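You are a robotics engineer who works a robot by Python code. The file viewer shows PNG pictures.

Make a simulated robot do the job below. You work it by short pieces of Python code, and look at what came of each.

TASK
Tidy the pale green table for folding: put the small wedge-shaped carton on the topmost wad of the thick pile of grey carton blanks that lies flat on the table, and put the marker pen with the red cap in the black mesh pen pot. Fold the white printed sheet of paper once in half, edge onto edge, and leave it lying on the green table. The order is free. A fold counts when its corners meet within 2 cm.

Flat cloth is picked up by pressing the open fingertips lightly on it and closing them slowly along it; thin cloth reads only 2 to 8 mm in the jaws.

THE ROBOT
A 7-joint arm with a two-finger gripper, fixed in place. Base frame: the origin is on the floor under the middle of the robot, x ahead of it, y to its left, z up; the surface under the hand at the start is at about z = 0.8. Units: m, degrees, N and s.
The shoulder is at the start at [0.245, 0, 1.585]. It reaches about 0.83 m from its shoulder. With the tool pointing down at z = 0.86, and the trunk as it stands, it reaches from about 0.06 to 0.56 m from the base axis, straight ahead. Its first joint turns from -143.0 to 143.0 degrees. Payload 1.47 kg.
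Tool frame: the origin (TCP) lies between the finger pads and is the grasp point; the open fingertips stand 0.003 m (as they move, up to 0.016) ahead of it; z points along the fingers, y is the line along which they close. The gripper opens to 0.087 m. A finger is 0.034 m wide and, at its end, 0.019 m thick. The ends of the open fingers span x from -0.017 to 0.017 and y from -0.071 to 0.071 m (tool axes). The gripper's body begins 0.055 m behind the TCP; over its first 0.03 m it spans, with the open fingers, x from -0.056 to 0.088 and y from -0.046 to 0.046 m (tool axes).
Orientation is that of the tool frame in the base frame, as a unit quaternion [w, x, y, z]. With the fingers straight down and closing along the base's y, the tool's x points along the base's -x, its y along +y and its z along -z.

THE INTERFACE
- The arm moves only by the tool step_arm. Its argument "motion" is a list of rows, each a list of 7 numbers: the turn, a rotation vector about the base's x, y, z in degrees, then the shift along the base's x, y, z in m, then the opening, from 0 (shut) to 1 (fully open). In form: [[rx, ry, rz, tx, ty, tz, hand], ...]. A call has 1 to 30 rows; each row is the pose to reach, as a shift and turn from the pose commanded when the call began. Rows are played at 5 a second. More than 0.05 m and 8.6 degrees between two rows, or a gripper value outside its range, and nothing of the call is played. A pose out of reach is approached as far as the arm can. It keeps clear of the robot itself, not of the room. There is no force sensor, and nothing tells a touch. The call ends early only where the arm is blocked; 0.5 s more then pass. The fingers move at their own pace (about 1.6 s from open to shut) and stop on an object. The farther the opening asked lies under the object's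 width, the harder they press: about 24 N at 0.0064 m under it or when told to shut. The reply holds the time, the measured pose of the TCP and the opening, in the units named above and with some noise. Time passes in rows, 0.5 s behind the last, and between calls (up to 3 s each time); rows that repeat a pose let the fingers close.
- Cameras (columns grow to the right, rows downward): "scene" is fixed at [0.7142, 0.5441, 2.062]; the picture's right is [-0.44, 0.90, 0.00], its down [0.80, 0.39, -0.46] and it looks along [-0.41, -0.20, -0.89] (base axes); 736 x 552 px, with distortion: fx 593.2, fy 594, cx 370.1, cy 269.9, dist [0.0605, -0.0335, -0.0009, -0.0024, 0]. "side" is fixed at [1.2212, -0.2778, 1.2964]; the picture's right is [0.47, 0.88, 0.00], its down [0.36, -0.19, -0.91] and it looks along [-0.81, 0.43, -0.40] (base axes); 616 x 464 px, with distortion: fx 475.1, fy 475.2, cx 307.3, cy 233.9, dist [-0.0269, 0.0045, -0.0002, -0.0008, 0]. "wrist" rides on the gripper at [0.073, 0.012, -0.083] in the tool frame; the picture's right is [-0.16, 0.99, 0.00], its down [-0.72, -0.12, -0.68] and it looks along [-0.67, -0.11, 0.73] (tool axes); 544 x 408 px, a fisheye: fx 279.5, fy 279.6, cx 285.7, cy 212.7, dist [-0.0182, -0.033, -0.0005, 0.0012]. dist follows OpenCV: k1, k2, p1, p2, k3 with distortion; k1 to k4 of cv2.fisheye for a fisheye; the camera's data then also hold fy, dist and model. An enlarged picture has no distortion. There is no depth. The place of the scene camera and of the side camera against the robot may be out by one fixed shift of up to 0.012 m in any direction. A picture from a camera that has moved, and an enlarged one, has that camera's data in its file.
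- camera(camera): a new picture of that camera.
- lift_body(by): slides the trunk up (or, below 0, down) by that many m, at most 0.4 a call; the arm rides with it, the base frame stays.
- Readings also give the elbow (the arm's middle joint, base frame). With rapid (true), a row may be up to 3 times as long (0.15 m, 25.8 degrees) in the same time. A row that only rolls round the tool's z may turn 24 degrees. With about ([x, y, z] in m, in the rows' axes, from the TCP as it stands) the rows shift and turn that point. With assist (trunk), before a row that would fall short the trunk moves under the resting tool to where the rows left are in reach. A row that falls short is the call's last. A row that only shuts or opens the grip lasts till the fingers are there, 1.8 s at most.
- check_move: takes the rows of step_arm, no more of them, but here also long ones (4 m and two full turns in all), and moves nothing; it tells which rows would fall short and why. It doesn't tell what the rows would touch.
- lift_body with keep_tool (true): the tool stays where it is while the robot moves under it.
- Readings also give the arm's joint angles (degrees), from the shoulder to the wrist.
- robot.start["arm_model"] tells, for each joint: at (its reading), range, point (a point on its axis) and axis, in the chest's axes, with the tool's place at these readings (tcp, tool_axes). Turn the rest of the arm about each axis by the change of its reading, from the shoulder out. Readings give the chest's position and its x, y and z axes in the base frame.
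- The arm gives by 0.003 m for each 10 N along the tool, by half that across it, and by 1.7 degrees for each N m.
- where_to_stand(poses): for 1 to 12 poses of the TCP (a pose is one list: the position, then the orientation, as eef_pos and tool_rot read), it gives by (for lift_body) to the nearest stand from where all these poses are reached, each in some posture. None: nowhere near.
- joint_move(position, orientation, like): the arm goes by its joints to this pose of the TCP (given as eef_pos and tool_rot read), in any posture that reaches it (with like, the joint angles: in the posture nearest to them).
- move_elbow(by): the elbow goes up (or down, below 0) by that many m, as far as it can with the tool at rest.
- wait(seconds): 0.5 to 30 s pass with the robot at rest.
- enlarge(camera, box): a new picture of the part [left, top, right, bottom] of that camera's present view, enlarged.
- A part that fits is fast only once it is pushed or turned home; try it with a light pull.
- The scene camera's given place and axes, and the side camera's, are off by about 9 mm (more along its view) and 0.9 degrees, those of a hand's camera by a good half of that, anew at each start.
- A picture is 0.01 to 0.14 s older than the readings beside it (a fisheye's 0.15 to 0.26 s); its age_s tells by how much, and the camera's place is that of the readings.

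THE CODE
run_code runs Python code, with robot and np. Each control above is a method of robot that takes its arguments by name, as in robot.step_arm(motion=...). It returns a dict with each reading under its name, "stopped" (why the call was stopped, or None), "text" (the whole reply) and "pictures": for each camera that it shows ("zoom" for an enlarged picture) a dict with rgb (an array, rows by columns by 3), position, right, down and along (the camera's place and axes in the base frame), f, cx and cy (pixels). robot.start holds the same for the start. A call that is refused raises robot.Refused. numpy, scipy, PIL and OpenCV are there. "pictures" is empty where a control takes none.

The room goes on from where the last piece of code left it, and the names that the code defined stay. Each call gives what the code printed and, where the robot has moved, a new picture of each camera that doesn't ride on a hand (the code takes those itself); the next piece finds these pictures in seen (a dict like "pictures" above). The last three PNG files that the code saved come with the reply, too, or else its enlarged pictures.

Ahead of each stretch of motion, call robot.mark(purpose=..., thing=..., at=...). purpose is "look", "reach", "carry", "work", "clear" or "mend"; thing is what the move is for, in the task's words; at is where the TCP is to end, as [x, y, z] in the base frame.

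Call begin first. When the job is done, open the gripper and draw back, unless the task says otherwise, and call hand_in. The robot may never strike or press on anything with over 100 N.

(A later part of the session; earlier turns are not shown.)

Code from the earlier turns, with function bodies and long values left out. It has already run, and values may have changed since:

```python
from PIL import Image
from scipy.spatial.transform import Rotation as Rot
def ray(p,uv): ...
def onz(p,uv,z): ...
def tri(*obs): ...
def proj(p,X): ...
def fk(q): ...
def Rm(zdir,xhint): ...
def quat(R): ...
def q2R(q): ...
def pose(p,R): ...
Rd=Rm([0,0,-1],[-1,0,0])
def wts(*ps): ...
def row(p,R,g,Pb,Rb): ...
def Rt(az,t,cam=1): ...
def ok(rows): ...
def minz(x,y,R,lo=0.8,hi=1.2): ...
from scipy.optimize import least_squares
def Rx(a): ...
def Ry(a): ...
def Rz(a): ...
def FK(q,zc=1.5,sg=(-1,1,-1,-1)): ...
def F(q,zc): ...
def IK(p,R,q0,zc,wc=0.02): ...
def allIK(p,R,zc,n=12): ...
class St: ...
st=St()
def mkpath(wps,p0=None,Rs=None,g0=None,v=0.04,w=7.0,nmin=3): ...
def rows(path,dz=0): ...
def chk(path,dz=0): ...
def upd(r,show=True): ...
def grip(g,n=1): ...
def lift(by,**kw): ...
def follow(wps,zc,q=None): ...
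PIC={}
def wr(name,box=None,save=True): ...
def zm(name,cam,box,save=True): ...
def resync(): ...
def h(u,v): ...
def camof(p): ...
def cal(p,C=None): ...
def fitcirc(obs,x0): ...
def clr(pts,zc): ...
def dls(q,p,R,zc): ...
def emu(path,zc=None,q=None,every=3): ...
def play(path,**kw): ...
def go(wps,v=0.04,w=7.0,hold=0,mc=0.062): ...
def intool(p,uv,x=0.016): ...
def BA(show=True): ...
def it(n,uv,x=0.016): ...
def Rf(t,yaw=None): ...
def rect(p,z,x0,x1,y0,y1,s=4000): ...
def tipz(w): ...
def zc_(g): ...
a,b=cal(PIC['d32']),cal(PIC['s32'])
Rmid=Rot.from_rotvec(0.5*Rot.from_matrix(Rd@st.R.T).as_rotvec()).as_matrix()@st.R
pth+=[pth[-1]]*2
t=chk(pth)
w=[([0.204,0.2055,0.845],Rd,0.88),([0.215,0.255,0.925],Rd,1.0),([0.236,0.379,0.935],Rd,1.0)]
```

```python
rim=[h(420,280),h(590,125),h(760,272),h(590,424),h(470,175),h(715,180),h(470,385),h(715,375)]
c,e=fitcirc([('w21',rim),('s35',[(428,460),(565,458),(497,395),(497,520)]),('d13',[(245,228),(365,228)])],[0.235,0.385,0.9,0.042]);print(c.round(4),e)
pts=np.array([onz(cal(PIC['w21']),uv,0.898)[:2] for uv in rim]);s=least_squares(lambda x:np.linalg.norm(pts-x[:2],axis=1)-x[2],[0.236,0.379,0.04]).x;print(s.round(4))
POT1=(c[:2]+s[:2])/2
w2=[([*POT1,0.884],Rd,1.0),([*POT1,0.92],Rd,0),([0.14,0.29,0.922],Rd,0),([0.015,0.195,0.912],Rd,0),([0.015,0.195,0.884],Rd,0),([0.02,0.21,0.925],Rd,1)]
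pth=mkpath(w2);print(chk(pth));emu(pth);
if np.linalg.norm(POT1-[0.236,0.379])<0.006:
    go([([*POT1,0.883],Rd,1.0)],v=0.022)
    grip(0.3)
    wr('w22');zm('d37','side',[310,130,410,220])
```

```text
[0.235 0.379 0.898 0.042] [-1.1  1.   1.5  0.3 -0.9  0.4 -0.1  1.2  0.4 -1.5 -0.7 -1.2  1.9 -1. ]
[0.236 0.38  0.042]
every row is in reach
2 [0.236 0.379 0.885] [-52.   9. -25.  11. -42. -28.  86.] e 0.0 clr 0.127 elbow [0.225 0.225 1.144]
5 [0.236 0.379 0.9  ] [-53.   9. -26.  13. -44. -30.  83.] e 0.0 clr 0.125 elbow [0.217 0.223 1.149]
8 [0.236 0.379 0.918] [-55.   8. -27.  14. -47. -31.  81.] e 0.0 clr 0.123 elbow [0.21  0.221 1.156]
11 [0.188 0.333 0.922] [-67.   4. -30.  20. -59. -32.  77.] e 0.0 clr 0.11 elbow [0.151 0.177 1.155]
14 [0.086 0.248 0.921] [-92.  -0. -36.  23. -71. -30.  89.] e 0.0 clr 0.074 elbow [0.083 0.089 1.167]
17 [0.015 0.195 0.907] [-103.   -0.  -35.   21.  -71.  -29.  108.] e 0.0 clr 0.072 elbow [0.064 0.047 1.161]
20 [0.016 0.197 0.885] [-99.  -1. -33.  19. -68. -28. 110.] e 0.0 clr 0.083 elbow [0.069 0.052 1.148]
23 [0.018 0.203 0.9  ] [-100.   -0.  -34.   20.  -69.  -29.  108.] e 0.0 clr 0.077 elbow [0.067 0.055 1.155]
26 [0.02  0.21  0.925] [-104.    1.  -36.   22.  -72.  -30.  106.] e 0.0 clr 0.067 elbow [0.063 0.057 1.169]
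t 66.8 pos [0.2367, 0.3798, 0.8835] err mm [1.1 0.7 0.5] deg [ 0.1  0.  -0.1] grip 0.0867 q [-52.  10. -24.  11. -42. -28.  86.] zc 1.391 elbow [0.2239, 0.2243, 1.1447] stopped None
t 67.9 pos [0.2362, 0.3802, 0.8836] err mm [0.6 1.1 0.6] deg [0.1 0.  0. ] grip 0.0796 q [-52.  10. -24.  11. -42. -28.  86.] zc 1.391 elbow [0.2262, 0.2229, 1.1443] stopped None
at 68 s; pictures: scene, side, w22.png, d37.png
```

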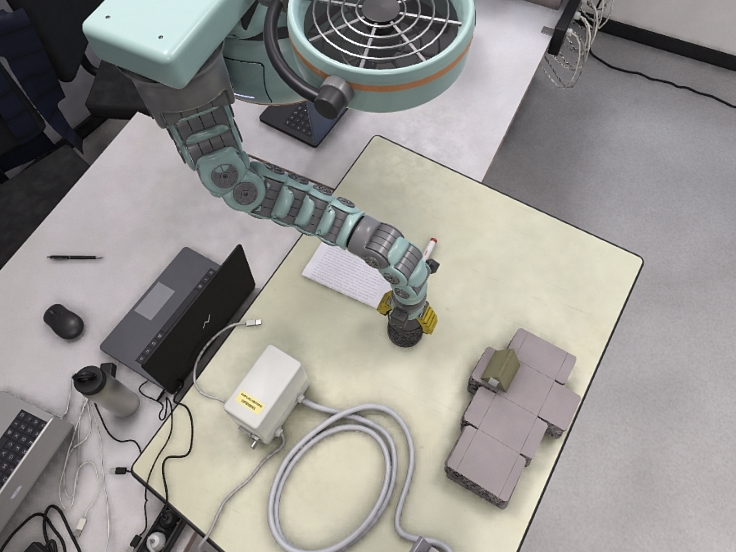

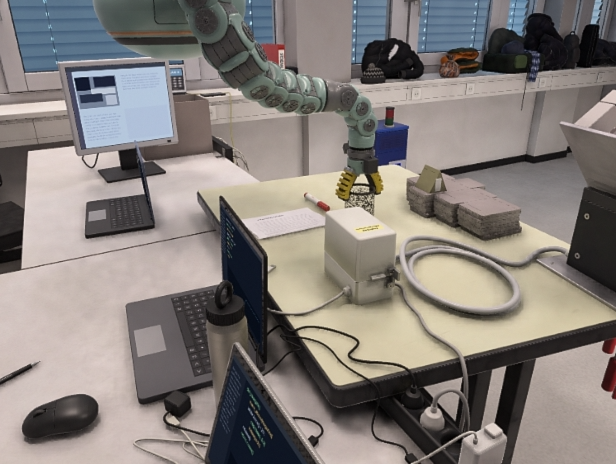

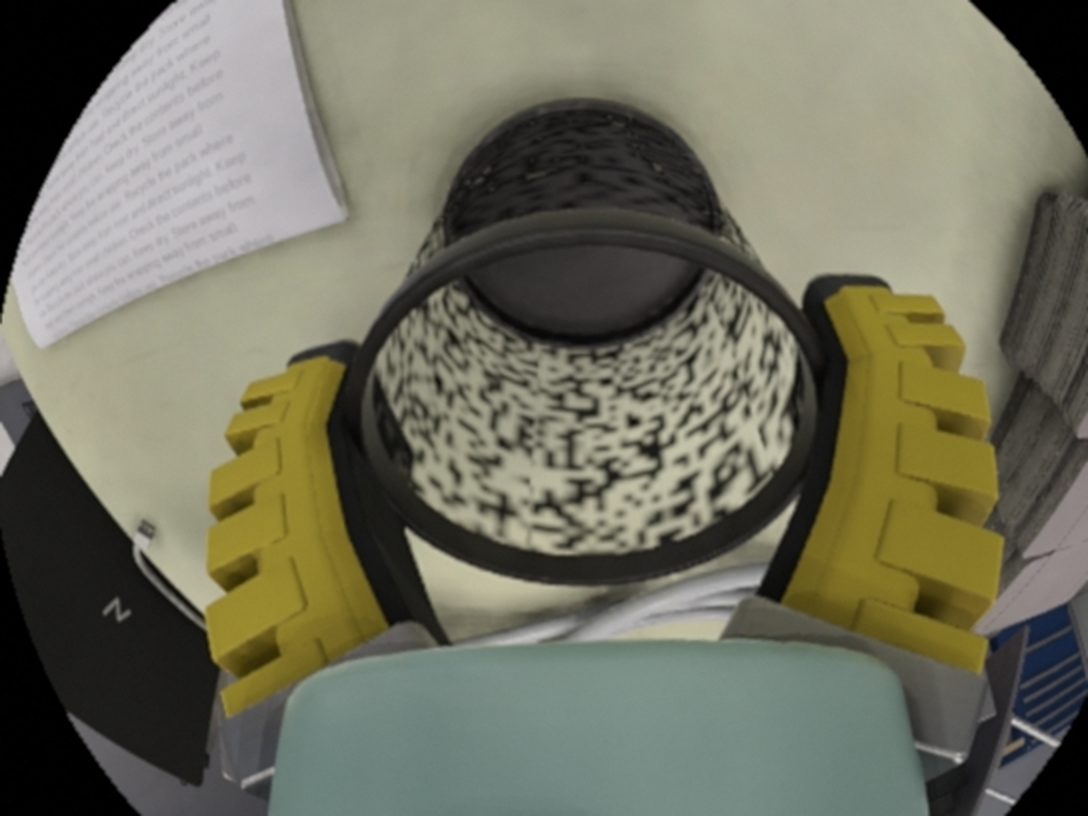

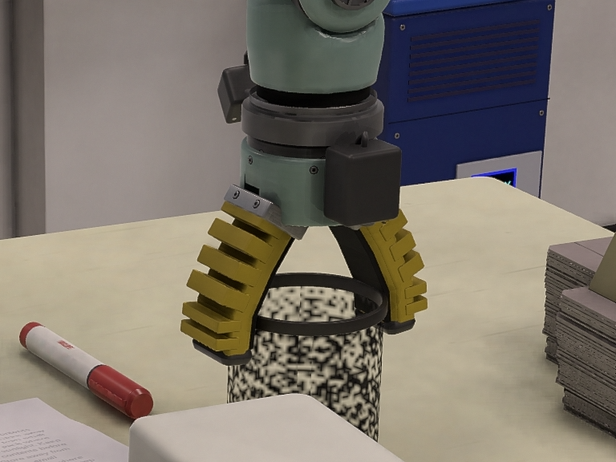

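```python
robot.mark(purpose='carry',thing='black mesh pen pot',at=[0.015,0.195,0.884])
go([([POT1[0]-0.002,POT1[1]-0.002,0.913],Rd,0.3)],v=0.015)
wr('w23')
Image.fromarray(np.vstack([PIC['w22']['rgb'][40:310,130:450],PIC['w23']['rgb'][40:310,130:450]])).resize((640,1080),Image.BICUBIC).save('t3.png')
```

```text
t 69.3 pos [0.2322, 0.3771, 0.9134] err mm [-1.4 -0.   0.4] deg [0.1 0.  0. ] grip 0.0796 q [-55.   8. -26.  14. -47. -31.  81.] zc 1.391 elbow [0.2045, 0.2185, 1.1541] stopped None
at 69 s; pictures: scene, side, w23.png, t3.png
```

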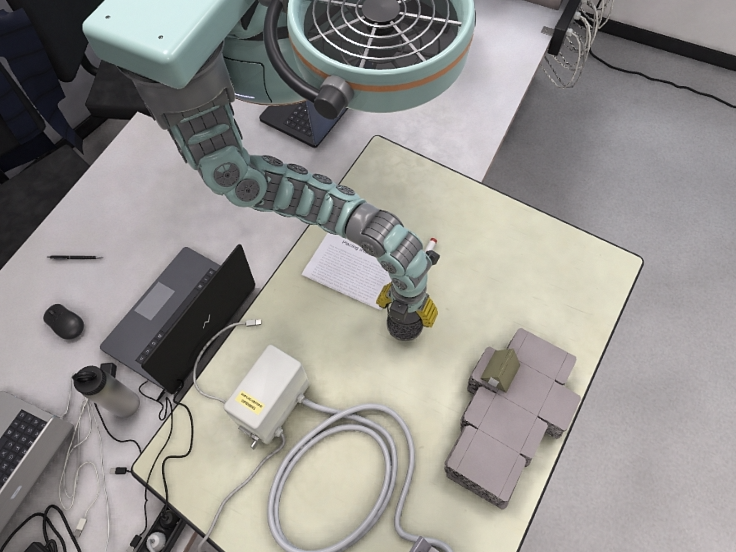

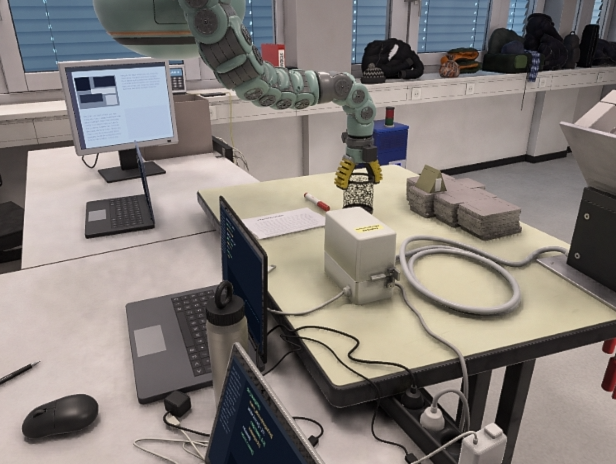

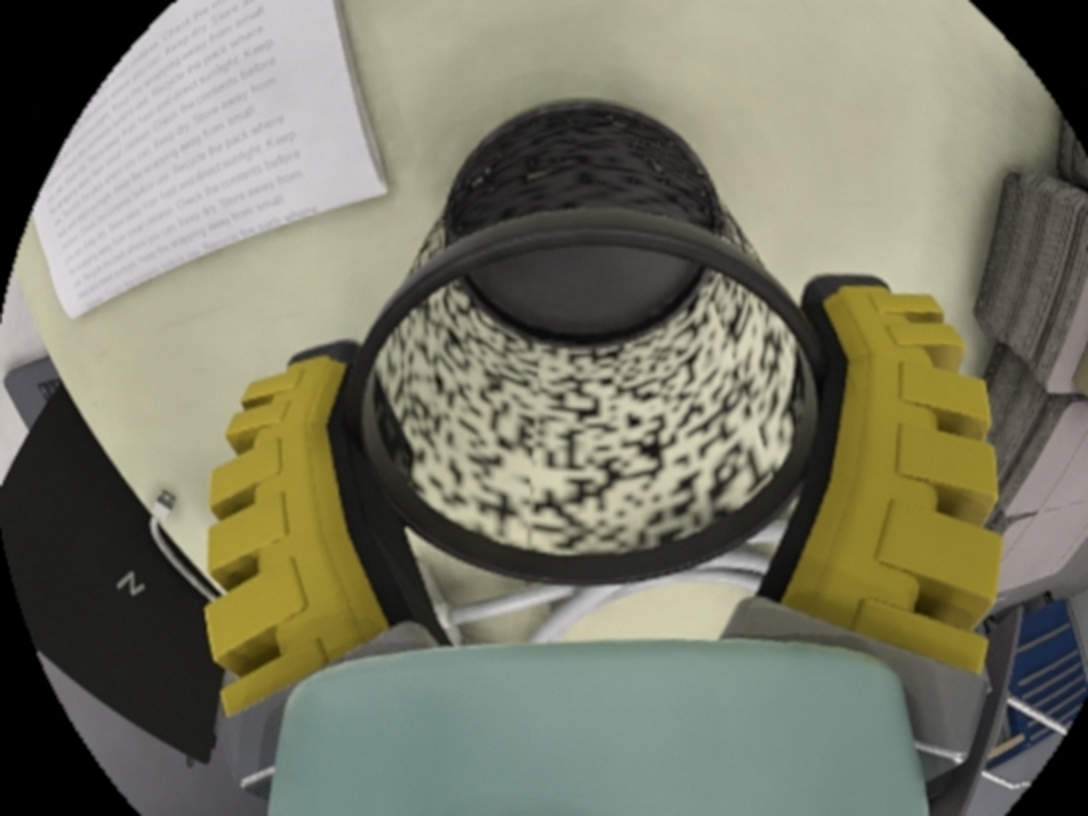

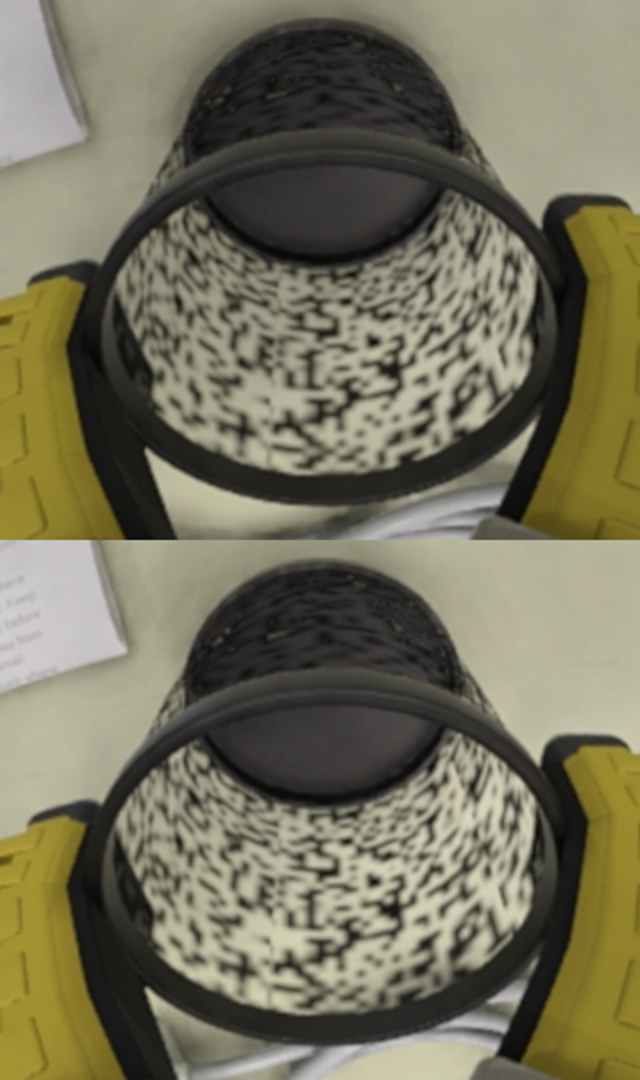

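```python
b=cal(PIC['s35']);a=cal(PIC['d36'])
mt=onz(b,(596,192),0.8115);mc=onz(b,(511,354),0.8115);print('marker',mt,mc,np.linalg.norm(mc-mt),tri((b,(595,194)),(a,(454,60))),tri((b,(511,352)),(a,(590,147))))
def Rv(t,az=180): return Rt(az,t,1)   # camera on top, hand pointing toward az
q0,_=emu(mkpath([([0.015,0.2,0.884],Rd,0)]),every=0)
for zc in (1.391,1.35,1.32):
  for gx in (0.015,0.03):
    w=[([0.02,0.25,0.91],Rd,1),([gx,0.345,0.86],Rd,1),([gx,0.345,0.822],Rd,1)]
    q=q0;mcl=9
    for p,R,g in mkpath(w,p0=[0.015,0.2,0.884]):
        q,e=dls(q,p,R,zc);mcl=min(mcl,clr(F(q,zc)[2],zc))
    print(zc,gx,'pick',q.round(0),round(e,4),'clr',round(mcl,3))
    for az in (180,150,135):
      qq=q;me=0;mcl=9
      w=[([gx+0.01,0.345,0.90],Rd,0),([0.03,0.30,1.0],Rv(45,(180+az)/2),0),([0.01,0.2,1.03],Rv(75,az),0),([0.01,0.2,0.93],Rv(75,az),0)]
      for p,R,g in mkpath(w,p0=[gx,0.345,0.822]):
        qq,e=dls(qq,p,R,zc);me=max(me,e);mcl=min(mcl,clr(F(qq,zc)[2],zc))
      print('    az',az,qq.round(0),'maxerr',round(me,4),'clr',round(mcl,3))
```

```text
marker [-0.009  0.346  0.812] [0.129 0.344 0.812] 0.13796922130671893 (array([-0.008,  0.346,  0.811]), [0.0001, 0.0001]) (array([0.128, 0.344, 0.811]), [0.0011, 0.0011])
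1.391 0.015 pick [-124.   19.   -0.   -0.   -0.  -18.  124.] 0.0232 clr 0.057
    az 180 [ -2.  11. -25. -15.  22. -14.  32.] maxerr 0.0579 clr 0.044
    az 150 [  8.   8. -12. -17.  45. -11. -11.] maxerr 0.1208 clr 0.044
    az 135 [ 33.   5.   0. -17.  25. -10. -20.] maxerr 0.1604 clr 0.044
1.391 0.03 pick [-122.   20.   -0.   -3.   -0.  -16.  122.] 0.0142 clr 0.057
    az 180 [ -4.  11. -25. -15.  25. -14.  31.] maxerr 0.058 clr 0.047
    az 150 [  5.   8. -12. -17.  50. -11. -13.] maxerr 0.1208 clr 0.047
    az 135 [ 68.   7.   8. -17. -45. -11.  19.] maxerr 0.1604 clr 0.047
1.35 0.015 pick [-107.   19.  -10.    1.  -11.  -21.  129.] 0.0 clr 0.06
    az 180 [  1.  13. -30. -17.  31. -14.  33.] maxerr 0.1625 clr 0.093
    az 150 [-63.  37. -36. -17. 117. -18.  54.] maxerr 0.2592 clr 0.093
    az 135 [-92.  37. -36. -17. 164.  -4.  46.] maxerr 0.2854 clr 0.054
1.35 0.03 pick [-95.  18. -15.   1. -19. -21. 129.] 0.0001 clr 0.06
    az 180 [  3.  12. -30. -17.  26. -14.  36.] maxerr 0.162 clr 0.105
    az 150 [-63.  37. -36. -17. 117. -18.  55.] maxerr 0.2599 clr 0.105
    az 135 [-92.  37. -36. -17. 164.  -4.  46.] maxerr 0.2854 clr 0.054
1.32 0.015 pick [-89.  17. -20.   3. -25. -24. 131.] 0.0 clr 0.046
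    az 180 [-84.  -5.  -3.  27.  69. -33.  90.] maxerr 0.0592 clr 0.075
    az 150 [-133.  -11.   12.   30.   56.   -3.  144.] maxerr 0.0219 clr 0.063
    az 135 [-120.  -13.  -22.   30.   53.  -11.   84.] maxerr 0.0333 clr 0.058
1.32 0.03 pick [-83.  15. -23.   5. -31. -26. 127.] 0.0 clr 0.046
    az 180 [-85.  -5.  -3.  27.  69. -33.  90.] maxerr 0.0589 clr 0.075
    az 150 [-133.  -11.   12.   30.   55.   -3.  144.] maxerr 0.0214 clr 0.064
    az 135 [-120.  -13.  -22.   30.   53.  -11.   84.] maxerr 0.0331 clr 0.058
at 69 s; pictures: none, as the robot has not moved
```

```python
POT2=np.array([0.014,0.198])
robot.mark(purpose='carry',thing='black mesh pen pot',at=[*POT2,0.883])
w=[([0.17,0.305,0.922],Rd,0.3),([0.05,0.215,0.912],Rd,0.3),([*POT2,0.898],Rd,0.3)]
r=go(w,v=0.033)
wr('w24');zm('d38','side',[215,140,335,250]);
```

```text
t 71.9 pos [0.0151, 0.197, 0.9008] err mm [ 1.1 -1.   2.8] deg [ 0.1  0.  -0.1] grip 0.0796 q [-110.    1.  -30.   22.  -60.  -31.  111.] zc 1.391 elbow [0.0738, 0.0459, 1.1448] stopped None
at 72 s; pictures: scene, side, w24.png, d38.png
```

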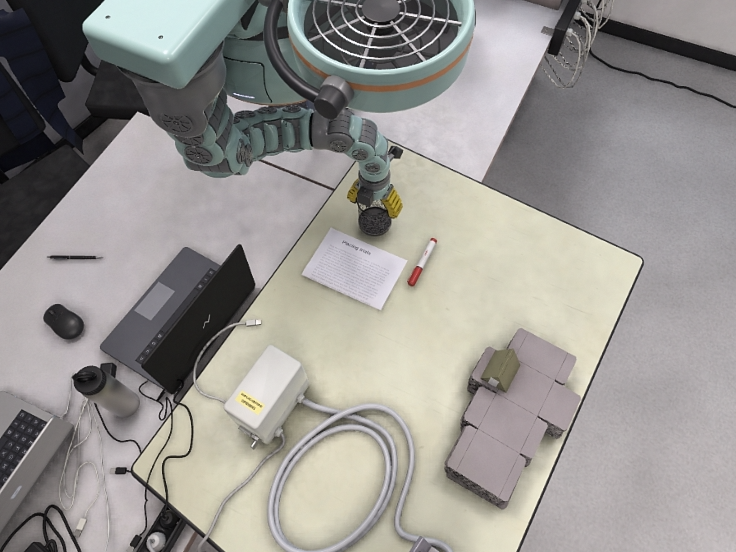

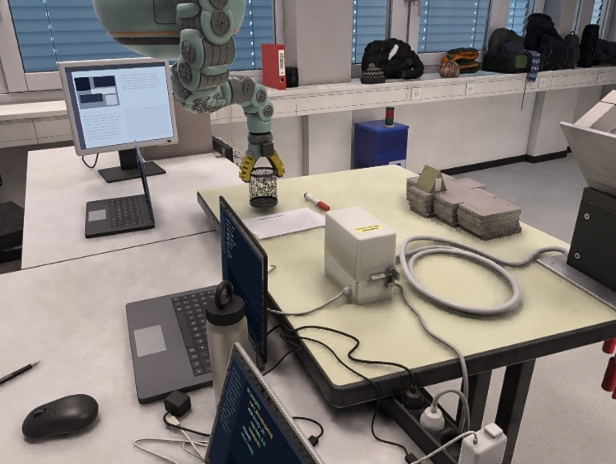

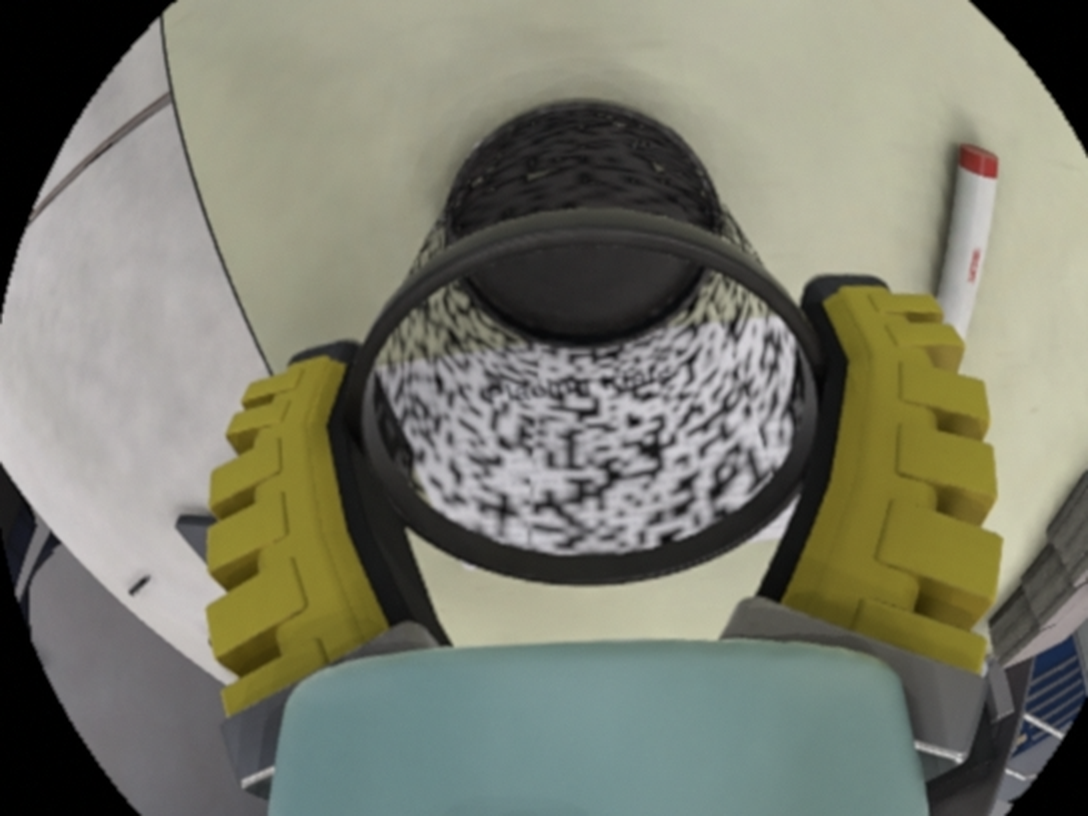

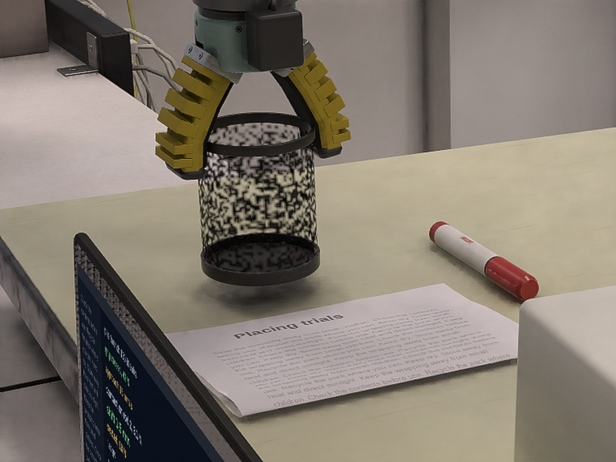

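```python
r=go([([*POT2,0.882],Rd,0.3)],v=0.01,hold=1)
robot.mark(purpose='clear',thing='black mesh pen pot',at=[0.016,0.21,0.92])
grip(1.0)
wr('w25')
def Ru(t,az=180): return Rt(az,t,-1)
def roll(R,a): return R@Rz(np.radians(a))
Rk=Rt(179.2,0,1)
# A: grip near the tail, cap goes down.  B: grip near the cap, hand rolls half a turn, tail goes down
for dz in (0.0,0.05):
  for gx in (0.02,0.06,0.095):
    w=[([0.016,0.205,0.915],Rd,1),([gx,0.29,0.91],Rd,0.6),([gx,0.345,0.85],Rk,0.5),([gx,0.345,0.821],Rk,0.5)]
    w=[(np.array(p)+[0,0,dz if i>0 else 0],R,g) for i,(p,R,g) in enumerate(w)]
    print(dz,gx,chk(w)[:150])
for zc in (1.39,1.34):
  for nm,R in (('A',Rv(65)),('B',Ru(65)),('A150',Rv(65,150)),('A210',Rv(65,210))):
    for z in (1.02,0.93):
        print(zc,nm,z,[(q.round(0).tolist(),clr(pts,zc).round(3).item()) for q,pts in allIK([0.0,0.198,z],R,zc,8)])
```

```text
t 73.0 pos [0.0147, 0.1983, 0.8845] err mm [0.7 0.3 2.5] deg [ 0.1  0.1 -0.1] grip 0.0796 q [-106.    1.  -29.   21.  -58.  -29.  113.] zc 1.3911 elbow [0.0743, 0.0514, 1.1338] stopped None
t 73.8 pos [0.0155, 0.1979, 0.8834] err mm [ 1.5 -0.1  1.4] deg [ 0.1  0.1 -0.1] grip 0.0874 q [-106.    1.  -29.   21.  -58.  -29.  113.] zc 1.391 elbow [0.0709, 0.0551, 1.1362] stopped None
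0.0 0.02 would fall short: row 4 (row 4: the arm can't take that pose from this posture; short by 0.028 m and 0.0 degrees; the last pose is in reach with the t
0.0 0.06 every row is in reach
0.0 0.095 every row is in reach
0.05 0.02 every row is in reach
0.05 0.06 every row is in reach
0.05 0.095 every row is in reach
1.39 A 1.02 []
1.39 A 0.93 [([32.0, -24.0, -31.0, 22.0, 89.0, 27.0, 172.0], 0.013), ([32.0, -24.0, -31.0, 22.0, -92.0, -27.0, -8.0], 0.012)]
1.39 B 1.02 [([-105.0, -4.0, 12.0, 30.0, 82.0, -24.0, -64.0], 0.108)]
1.39 B 0.93 [([32.0, -24.0, -31.0, 22.0, 88.0, 27.0, -8.0], 0.012), ([-41.0, -11.0, -34.0, 23.0, 151.0, 37.0, 36.0], 0.049), ([-98.0, -3.0, 1.0, 23.0, 67.0, -26.0, -93.0], 0.106)]
1.39 A150 1.02 [([-122.0, -11.0, -16.0, 35.0, 28.0, -20.0, 118.0], 0.127), ([-124.0, -11.0, -2.0, 34.0, -147.0, 16.0, -38.0], 0.128)]
1.39 A150 0.93 [([-104.0, -10.0, -10.0, 27.0, -129.0, 16.0, -87.0], 0.113), ([32.0, -24.0, -24.0, 29.0, 129.0, 34.0, 158.0], 0.013), ([-92.0, -11.0, -16.0, 27.0, 43.0, -21.0, 82.0], 0.105), ([96.0, -24.0, 27.0, 29.0, -4.0, -34.0, -19.0], 0.107), ([32.0, -24.0, -24.0, 29.0, -51.0, -34.0, -22.0], 0.013)]
1.39 A210 1.02 []
1.39 A210 0.93 [([128.0, -19.0, 24.0, 10.0, 40.0, 21.0, -141.0], 0.145), ([141.0, 1.0, 29.0, -11.0, 161.0, -37.0, 48.0], 0.101), ([16.0, -17.0, -30.0, 10.0, 86.0, 34.0, -157.0], 0.027), ([25.0, -20.0, -28.0, 11.0, -103.0, -32.0, 19.0], 0.022)]
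1.34 A 1.02 []
1.34 A 0.93 []
1.34 B 1.02 [([-101.0, -3.0, 17.0, 33.0, 88.0, -24.0, -50.0], 0.106)]
1.34 B 0.93 [([-103.0, -4.0, 6.0, 27.0, 74.0, -26.0, -77.0], 0.108)]
1.34 A150 1.02 []
1.34 A150 0.93 [([-109.0, -11.0, -19.0, 31.0, 34.0, -21.0, 98.0], 0.118), ([-114.0, -11.0, -11.0, 31.0, -141.0, 18.0, -69.0], 0.122)]
1.34 A210 1.02 []
1.34 A210 0.93 []
at 74 s; pictures: scene, side, w25.png
```

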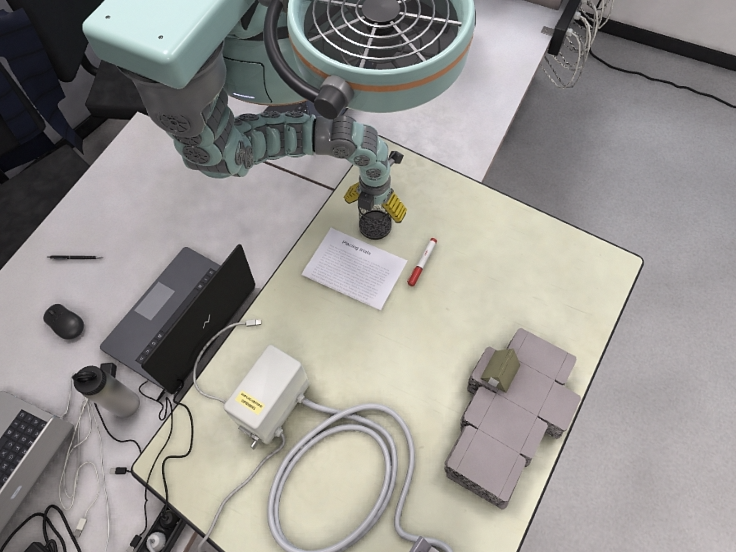

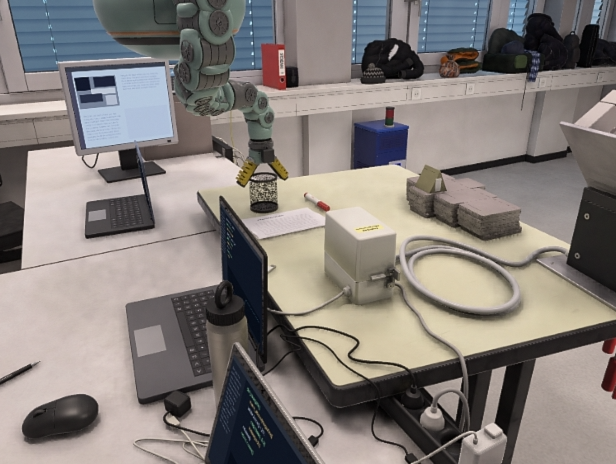

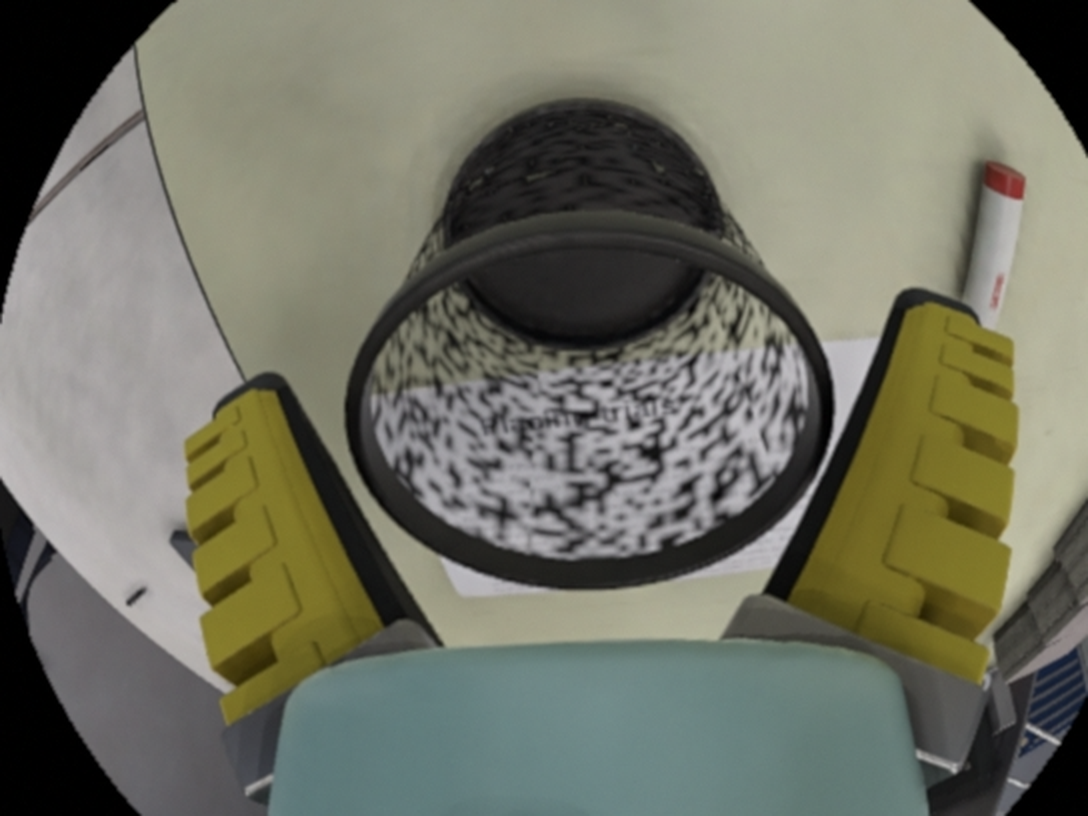

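```python
POT2m=np.array([0.015,0.198])
def tcp_for(end,R,Lg): return np.array(end)-R@np.array([Lg,0,0.011])
gx=0.088;Lg=gx+0.009
pick=[([0.015,0.20,0.915],Rd,1),([0.05,0.28,0.915],Rd,0.7),([gx,0.3445,0.86],Rk,0.5),([gx,0.3445,0.821],Rk,0.5)]
def mix(Ra,Rb,f): return Rot.from_rotvec(f*Rot.from_matrix(Rb@Ra.T).as_rotvec()).as_matrix()@Ra
def carryB(az,T=70):
    hd=np.array([np.cos(np.radians(az)),np.sin(np.radians(az)),0]);Re=Ru(T,az)
    def Ri(f,ft): # yaw fraction, tilt fraction
        yaw=np.radians(az*f)
        return Rot.from_rotvec(np.cross([0,0,-1],hd)*np.radians(T*ft)).as_matrix()@Rz(yaw)@Rd
    return [([gx+0.005,0.335,0.87],Rk,0),([0.10,0.31,0.93],Ri(0.3,0.08),0),([0.075,0.27,0.99],Ri(0.7,0.45),0),(tcp_for([*(POT2m+hd*0.003),0.92],Re,Lg),Re,0),(tcp_for([*(POT2m-hd*0.015),0.832],Re,Lg),Re,0)]
for az in (150,165):
    w=carryB(az);print(az,np.abs(w[-1][1]-Ru(70,az)).max(),[np.round(a[0],3).tolist() for a in w])
    pth=mkpath(pick)+mkpath(w,p0=pick[-1][0],Rs=Rk,g0=0)
    print(chk(pth));emu(pth,every=3)
```

```text
Traceback (most recent call last):
  File "code55", line 14, in <module>
    w=carryB(az);print(az,np.abs(w[-1][1]-Ru(70,az)).max(),[np.round(a[0],3).tolist() for a in w])
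  File "code55", line 12, in carryB
    return [([gx+0.005,0.335,0.87],Rk,0),([0.10,0.31,0.93],Ri(0.3,0.08),0),([0.075,0.27,0.99],Ri(0.7,0.45),0),(tcp_for([*(POT2m+hd*0.003),0.92],Re,Lg),Re,0),(tcp_for([*(POT2m-hd*0.015),0.832],Re,Lg),Re,0)]
                                                                                                                          ~~~~~^~~~~~~~~
ValueError: operands could not be broadcast together with shapes (2,) (3,)
at 74 s; pictures: none, as the robot has not moved
```

```python
def carryB(az,T=70):
    hd=np.array([np.cos(np.radians(az)),np.sin(np.radians(az)),0]);Re=Ru(T,az)
    def Ri(f,ft):
        return Rot.from_rotvec(np.cross([0,0,-1],hd)*np.radians(T*ft)).as_matrix()@Rz(np.radians(az*f))@Rd
    return [([gx+0.005,0.335,0.87],Rk,0),([0.10,0.31,0.93],Ri(0.3,0.08),0),([0.075,0.27,0.99],Ri(0.7,0.45),0),(tcp_for([*(POT2m+hd[:2]*0.003),0.92],Re,Lg),Re,0),(tcp_for([*(POT2m-hd[:2]*0.015),0.832],Re,Lg),Re,0)]
for az in (150,165):
    w=carryB(az);print(az,[np.round(a[0],3).tolist() for a in w])
    pth=mkpath(pick)+mkpath(w,p0=pick[-1][0],Rs=Rk,g0=0)
    print(chk(pth));emu(pth,every=3)
```

```text
150 [[0.093, 0.335, 0.87], [0.1, 0.31, 0.93], [0.075, 0.27, 0.99], [-0.007, 0.211, 1.015], [0.008, 0.202, 0.927]]
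every row is in reach
2 [0.026 0.227 0.915] [-106.    2.  -29.   22.  -58.  -32.  107.] e 0.0 clr 0.093 elbow [0.073 0.074 1.147]
5 [0.08  0.332 0.886] [-83.   8. -23.  14. -40. -30. 108.] e 0.0 clr 0.108 elbow [0.127 0.181 1.136]
8 [0.088 0.344 0.821] [-92.  17. -12.   0. -18. -19. 122.] e 0.0 clr 0.1 elbow [0.151 0.241 1.138]
11 [0.094 0.331 0.881] [-61.  22. -31.  -8. -27. -16. 136.] e 0.0 clr 0.142 elbow [0.179 0.259 1.211]
14 [0.099 0.32  0.911] [-67.  31. -36. -16.   7.  -9. 108.] e 0.0 clr 0.133 elbow [0.156 0.262 1.265]
17 [0.1   0.31  0.931] [-70.  33. -36. -17.  25.  -8.  73.] e 0.018 clr 0.126 elbow [0.149 0.263 1.278]
20 [0.097 0.298 0.953] [-69.  33. -36. -17.  33.  -6.  45.] e 0.057 clr 0.129 elbow [0.154 0.264 1.277]
23 [0.088 0.286 0.973] [-65.  32. -36. -17.  60.  -5.  -4.] e 0.087 clr 0.14 elbow [0.17  0.268 1.272]
26 [0.076 0.271 0.989] [-58.  31. -36. -17.  92.  -7. -63.] e 0.105 clr 0.155 elbow [0.201 0.269 1.259]
29 [0.05  0.252 1.001] [   3.   10.  -36.  -17.  112.    2. -172.] e 0.117 clr 0.143 elbow [0.283 0.179 1.145]
32 [0.01  0.228 1.011] [  -9.   13.  -36.  -17.  102.   -4. -172.] e 0.115 clr 0.151 elbow [0.27  0.187 1.149]
35 [-0.007  0.21   1.013] [ -10.   14.  -36.  -17.   87.   -9. -172.] e 0.11 clr 0.154 elbow [0.275 0.189 1.151]
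38 [0.008 0.202 0.927] [  21.    6.  -11.  -17.   17.   -8. -172.] e 0.047 clr 0.128 elbow [0.292 0.054 1.044]
165 [[0.093, 0.335, 0.87], [0.1, 0.31, 0.93], [0.075, 0.27, 0.99], [-0.01, 0.205, 1.015], [0.007, 0.2, 0.927]]
every row is in reach
2 [0.026 0.227 0.915] [-106.    2.  -29.   22.  -58.  -32.  107.] e 0.0 clr 0.093 elbow [0.073 0.074 1.147]
5 [0.08  0.332 0.886] [-83.   8. -23.  14. -40. -30. 108.] e 0.0 clr 0.108 elbow [0.127 0.181 1.136]
8 [0.088 0.344 0.821] [-92.  17. -12.   0. -18. -19. 122.] e 0.0 clr 0.1 elbow [0.151 0.241 1.138]
11 [0.094 0.331 0.881] [-61.  22. -31.  -8. -27. -16. 135.] e 0.0 clr 0.142 elbow [0.179 0.259 1.209]
14 [0.098 0.321 0.909] [-64.  30. -36. -14.   1. -10. 110.] e 0.0 clr 0.14 elbow [0.164 0.263 1.26 ]
17 [0.1   0.312 0.926] [-69.  33. -36. -17.  27.  -8.  71.] e 0.01 clr 0.128 elbow [0.152 0.264 1.277]
20 [0.098 0.301 0.947] [-68.  33. -36. -17.  39.  -7.  39.] e 0.042 clr 0.133 elbow [0.159 0.267 1.279]
23 [0.092 0.291 0.966] [-64.  33. -36. -17.  60.  -7.  -5.] e 0.068 clr 0.144 elbow [0.177 0.271 1.277]
26 [0.082 0.278 0.982] [-59.  32. -36. -17.  80.  -9. -48.] e 0.083 clr 0.155 elbow [0.201 0.275 1.272]
29 [0.067 0.262 0.995] [-50.  30. -36. -17.  95. -10. -91.] e 0.097 clr 0.163 elbow [0.234 0.268 1.249]
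32 [0.031 0.237 1.006] [ 18.   7. -36. -17. -32.  -9. -55.] e 0.095 clr 0.132 elbow [0.3   0.172 1.144]
35 [-0.003  0.213  1.014] [  -4.   13.  -36.  -17.   53.   -8. -139.] e 0.085 clr 0.153 elbow [0.289 0.184 1.149]
38 [-0.003  0.202  0.977] [  -8.   14.  -36.  -17.   62.  -10. -154.] e 0.068 clr 0.157 elbow [0.291 0.189 1.153]
40 [0.007 0.2   0.927] [  -1.   10.  -21.  -17.   41.  -10. -168.] e 0.027 clr 0.144 elbow [0.311 0.127 1.082]
at 74 s; pictures: scene, side
```

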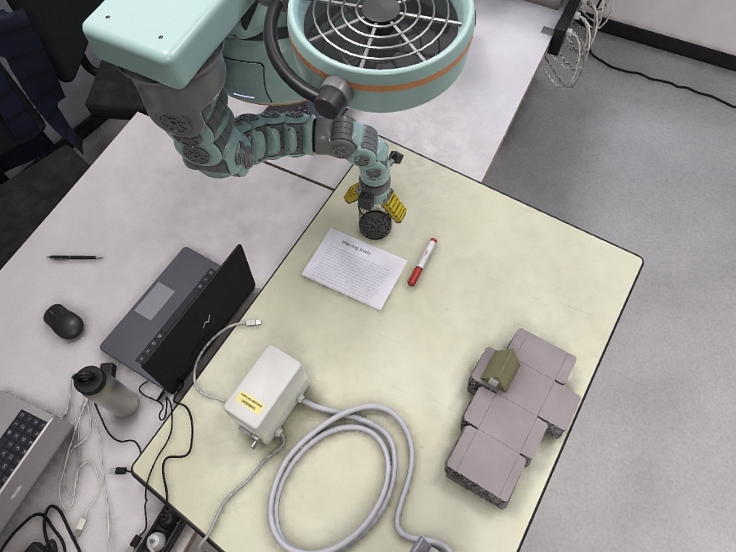

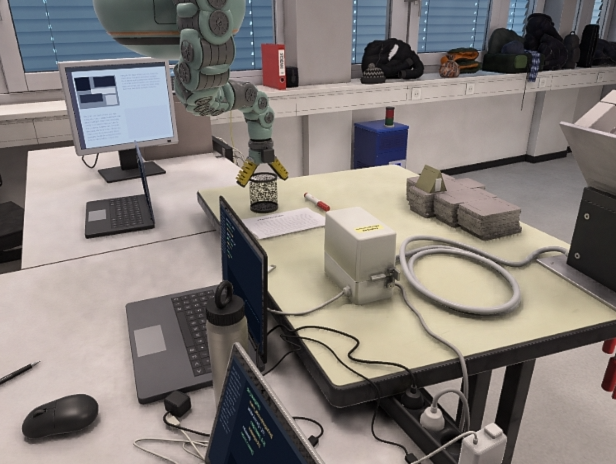

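```python
def emu2(path,zc=None,q=None,every=3):
    q=st.q if q is None else q;zc=st.zc if zc is None else zc;mc=9
    for i,(p,R,g) in enumerate(path):
        q,e,ea,pts=IK(p,R,q,zc,wc=0.02);c=clr(pts,zc);mc=min(mc,c)
        if every and (i%every==every-1 or i==len(path)-1): print(i,np.array(p),q.round(0),'e',round(e,3),'clr',round(c,3),'elbow',pts[8])
    return q,mc
gx=0.092;Lg=gx+0.009
robot.mark(purpose='reach',thing='marker pen with the red cap',at=[gx,0.3445,0.821])
w=[([0.015,0.20,0.917],Rd,1),([0.055,0.275,0.92],Rd,1.0),([gx,0.342,0.875],Rk,0.55),([gx,0.3445,0.855],Rk,0.5)]
go(w,v=0.035)
wr('w26');zm('s36','scene',[380,200,470,300])
pth=mkpath([([gx,0.3445,0.821],Rk,0.5)])+mkpath(carryB(150),p0=[gx,0.3445,0.821],Rs=Rk,g0=0);print(chk(pth));emu2(pth);
```

```text
t 76.4 pos [0.0899, 0.3451, 0.8561] err mm [-2.1  0.6  1.1] deg [-0.1 -0.3 -0. ] grip 0.0452 q [-78.  11. -21.   8. -35. -26. 114.] zc 1.391 elbow [0.1493, 0.2092, 1.1309] stopped None
every row is in reach
2 [0.092 0.344 0.821] [-91.  15. -12.   3. -19. -20. 120.] e 0.0 clr 0.102 elbow [0.154 0.232 1.13 ]
5 [0.098 0.331 0.881] [-81.   7. -23.  15. -42. -29.  98.] e 0.0 clr 0.108 elbow [0.134 0.176 1.131]
8 [0.099 0.32  0.911] [-86.   5. -25.  20. -45. -32.  69.] e 0.0 clr 0.105 elbow [0.121 0.152 1.137]
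11 [0.1   0.31  0.931] [-91.   4. -26.  23. -47. -33.  43.] e 0.0 clr 0.103 elbow [0.115 0.137 1.144]
14 [0.097 0.298 0.953] [-99.   1. -27.  29. -45. -34.  18.] e 0.0 clr 0.103 elbow [0.112 0.103 1.146]
17 [0.088 0.286 0.973] [-106.   -0.  -26.   33.  -37.  -34.   -5.] e 0.0 clr 0.104 elbow [0.118 0.078 1.145]
20 [0.076 0.271 0.989] [-108.   -2.  -24.   35.  -23.  -36.  -22.] e 0.0 clr 0.107 elbow [0.135 0.062 1.136]
23 [0.049 0.252 1.003] [-111.   -7.   -5.   36.   17.  -30.   -8.] e 0.0 clr 0.113 elbow [0.215 0.026 1.092]
26 [0.009 0.229 1.014] [-121.   -9.    3.   35.   26.  -19.   -9.] e 0.0 clr 0.122 elbow [0.256 0.009 1.083]
29 [-0.008  0.21   1.016] [-119.  -10.   -5.   32.   43.  -15.  -56.] e 0.0 clr 0.123 elbow [ 0.237 -0.031  1.076]
32 [0.007 0.203 0.931] [ -91.  -10.  -10.   25.   60.  -19. -102.] e 0.0 clr 0.104 elbow [ 0.193 -0.046  1.062]
at 76 s; pictures: scene, side, w26.png, s36.png
```

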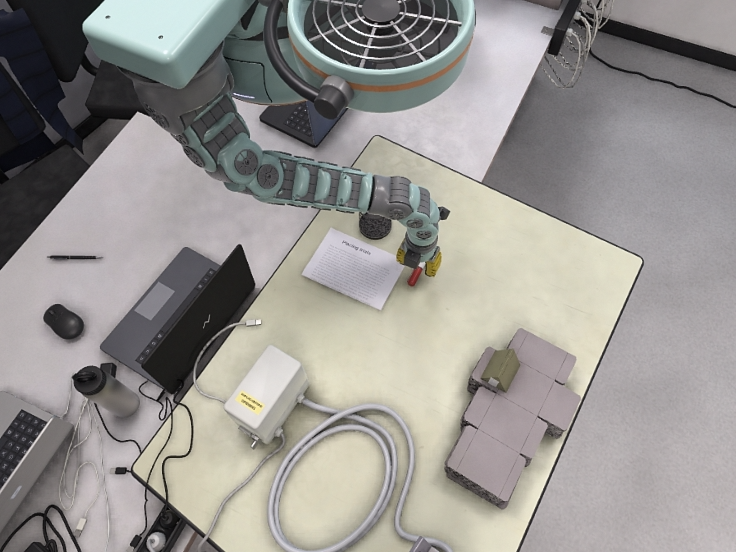

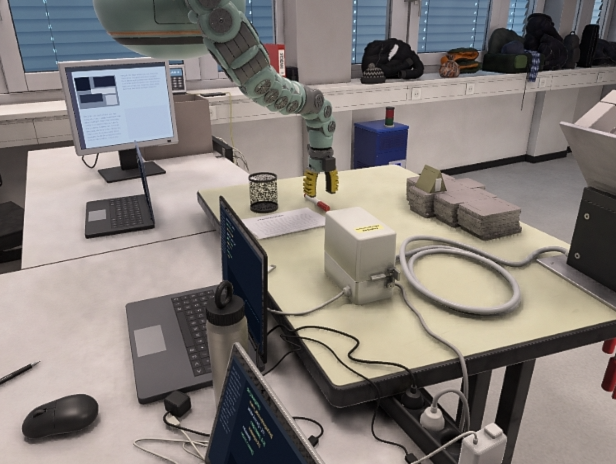

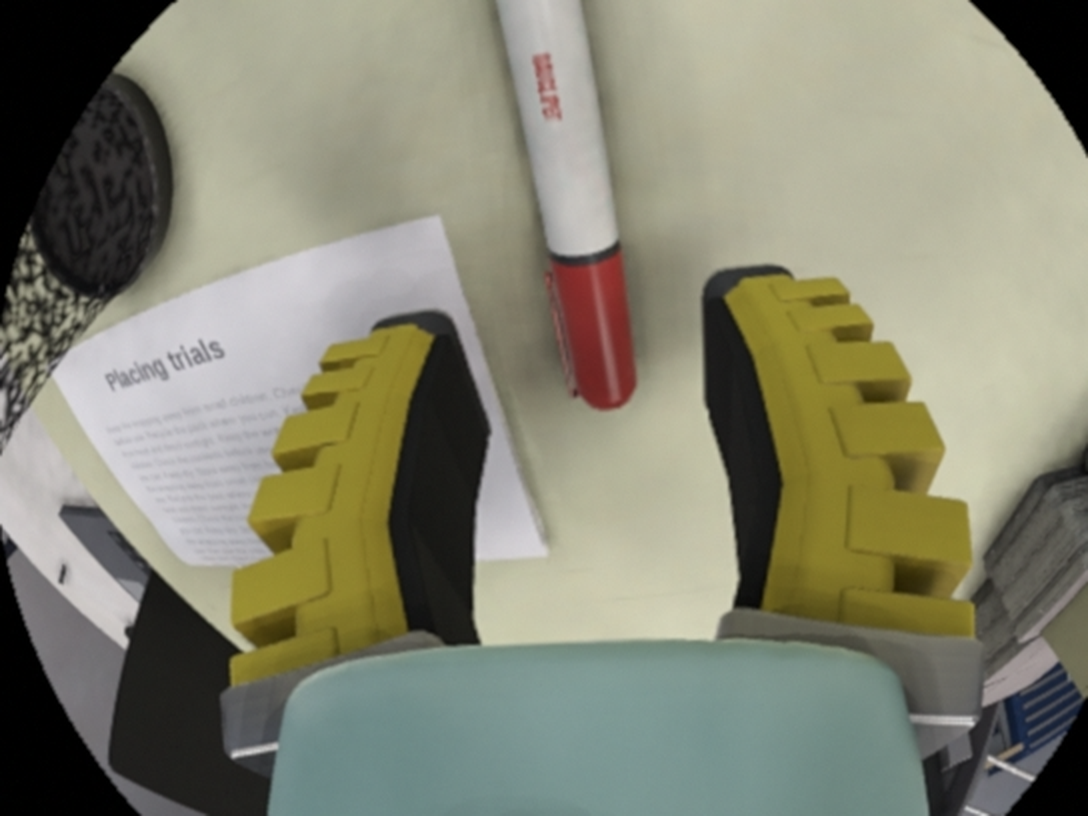

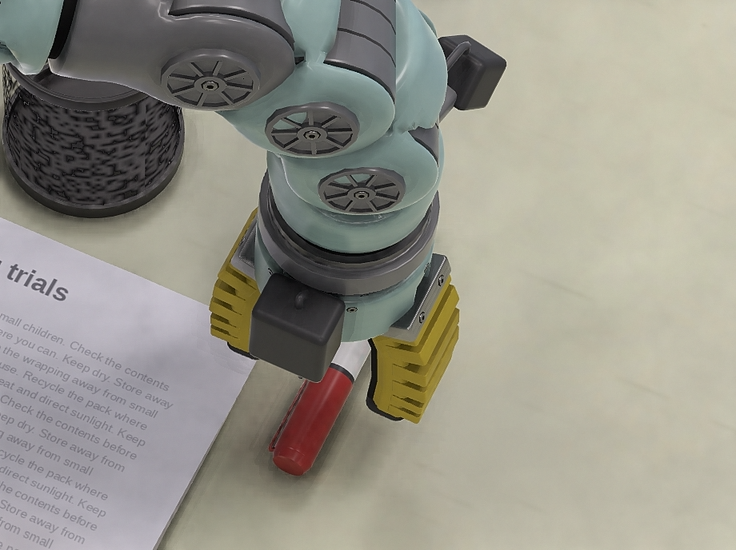

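```python
p=cal(PIC['w26'])
L=np.array([onz(p,h(*u),0.812) for u in [(498,5),(582,5),(549,250),(620,240),(572,370),(636,360),(606,408)]]);print(L.round(4));ym=(L[2,1]+L[3,1])/2;print('y',ym,(L[0,1]+L[1,1])/2,'paper',onz(p,h(440,215),0.805),onz(p,h(485,370),0.807))
pth=mkpath([([gx,0.3445,0.821],Rk,0.5)])+mkpath(carryB(150),p0=[gx,0.3445,0.821],Rs=Rk,g0=0)
q=st.q;md=9
for P,R,g in pth:
    q,e,ea,pts=IK(P,R,q,st.zc);lid=np.array([[x,-0.003-0.07*(x-0.265),0.952] for x in np.linspace(0.265,0.57,20)]);md=min(md,np.linalg.norm(pts[:,None]-lid[None],axis=2).min())
print('lid distance',md)
if abs(ym-0.345)<0.004:
    my=ym-0.0003
    go([([gx,my,0.843],Rk,0.37),([gx,my,0.8205],Rk,0.37)],v=0.012,hold=1,mc=0)
    wr('w27')
    grip(0.0)
    wr('w28');zm('d39','side',[285,160,355,220])
```

```text
[[0.018 0.339 0.812]
 [0.022 0.356 0.812]
 [0.08  0.338 0.812]
 [0.08  0.355 0.812]
 [0.118 0.337 0.812]
 [0.117 0.355 0.812]
 [0.134 0.344 0.812]]
y 0.34659349518776394 0.3473486305734884 paper [0.068 0.312 0.805] [0.117 0.311 0.807]
lid distance 0.11287058685531985
t 77.8 pos [0.0928, 0.3452, 0.8211] err mm [ 0.8 -1.1  0.6] deg [-0.2 -0.3 -0. ] grip 0.0345 q [-90.  17. -12.   1. -19. -19. 122.] zc 1.391 elbow [0.1558, 0.2367, 1.1382] stopped None
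t 79.0 pos [0.092, 0.3462, 0.824] err mm [ 0.  -0.1  3.5] deg [-0.2 -0.1  0.1] grip 0.0048 q [-90.  17. -13.   1. -20. -19. 122.] zc 1.3912 elbow [0.1525, 0.2386, 1.141] stopped None
at 79 s; pictures: scene, side, w27.png, w28.png, d39.png
```

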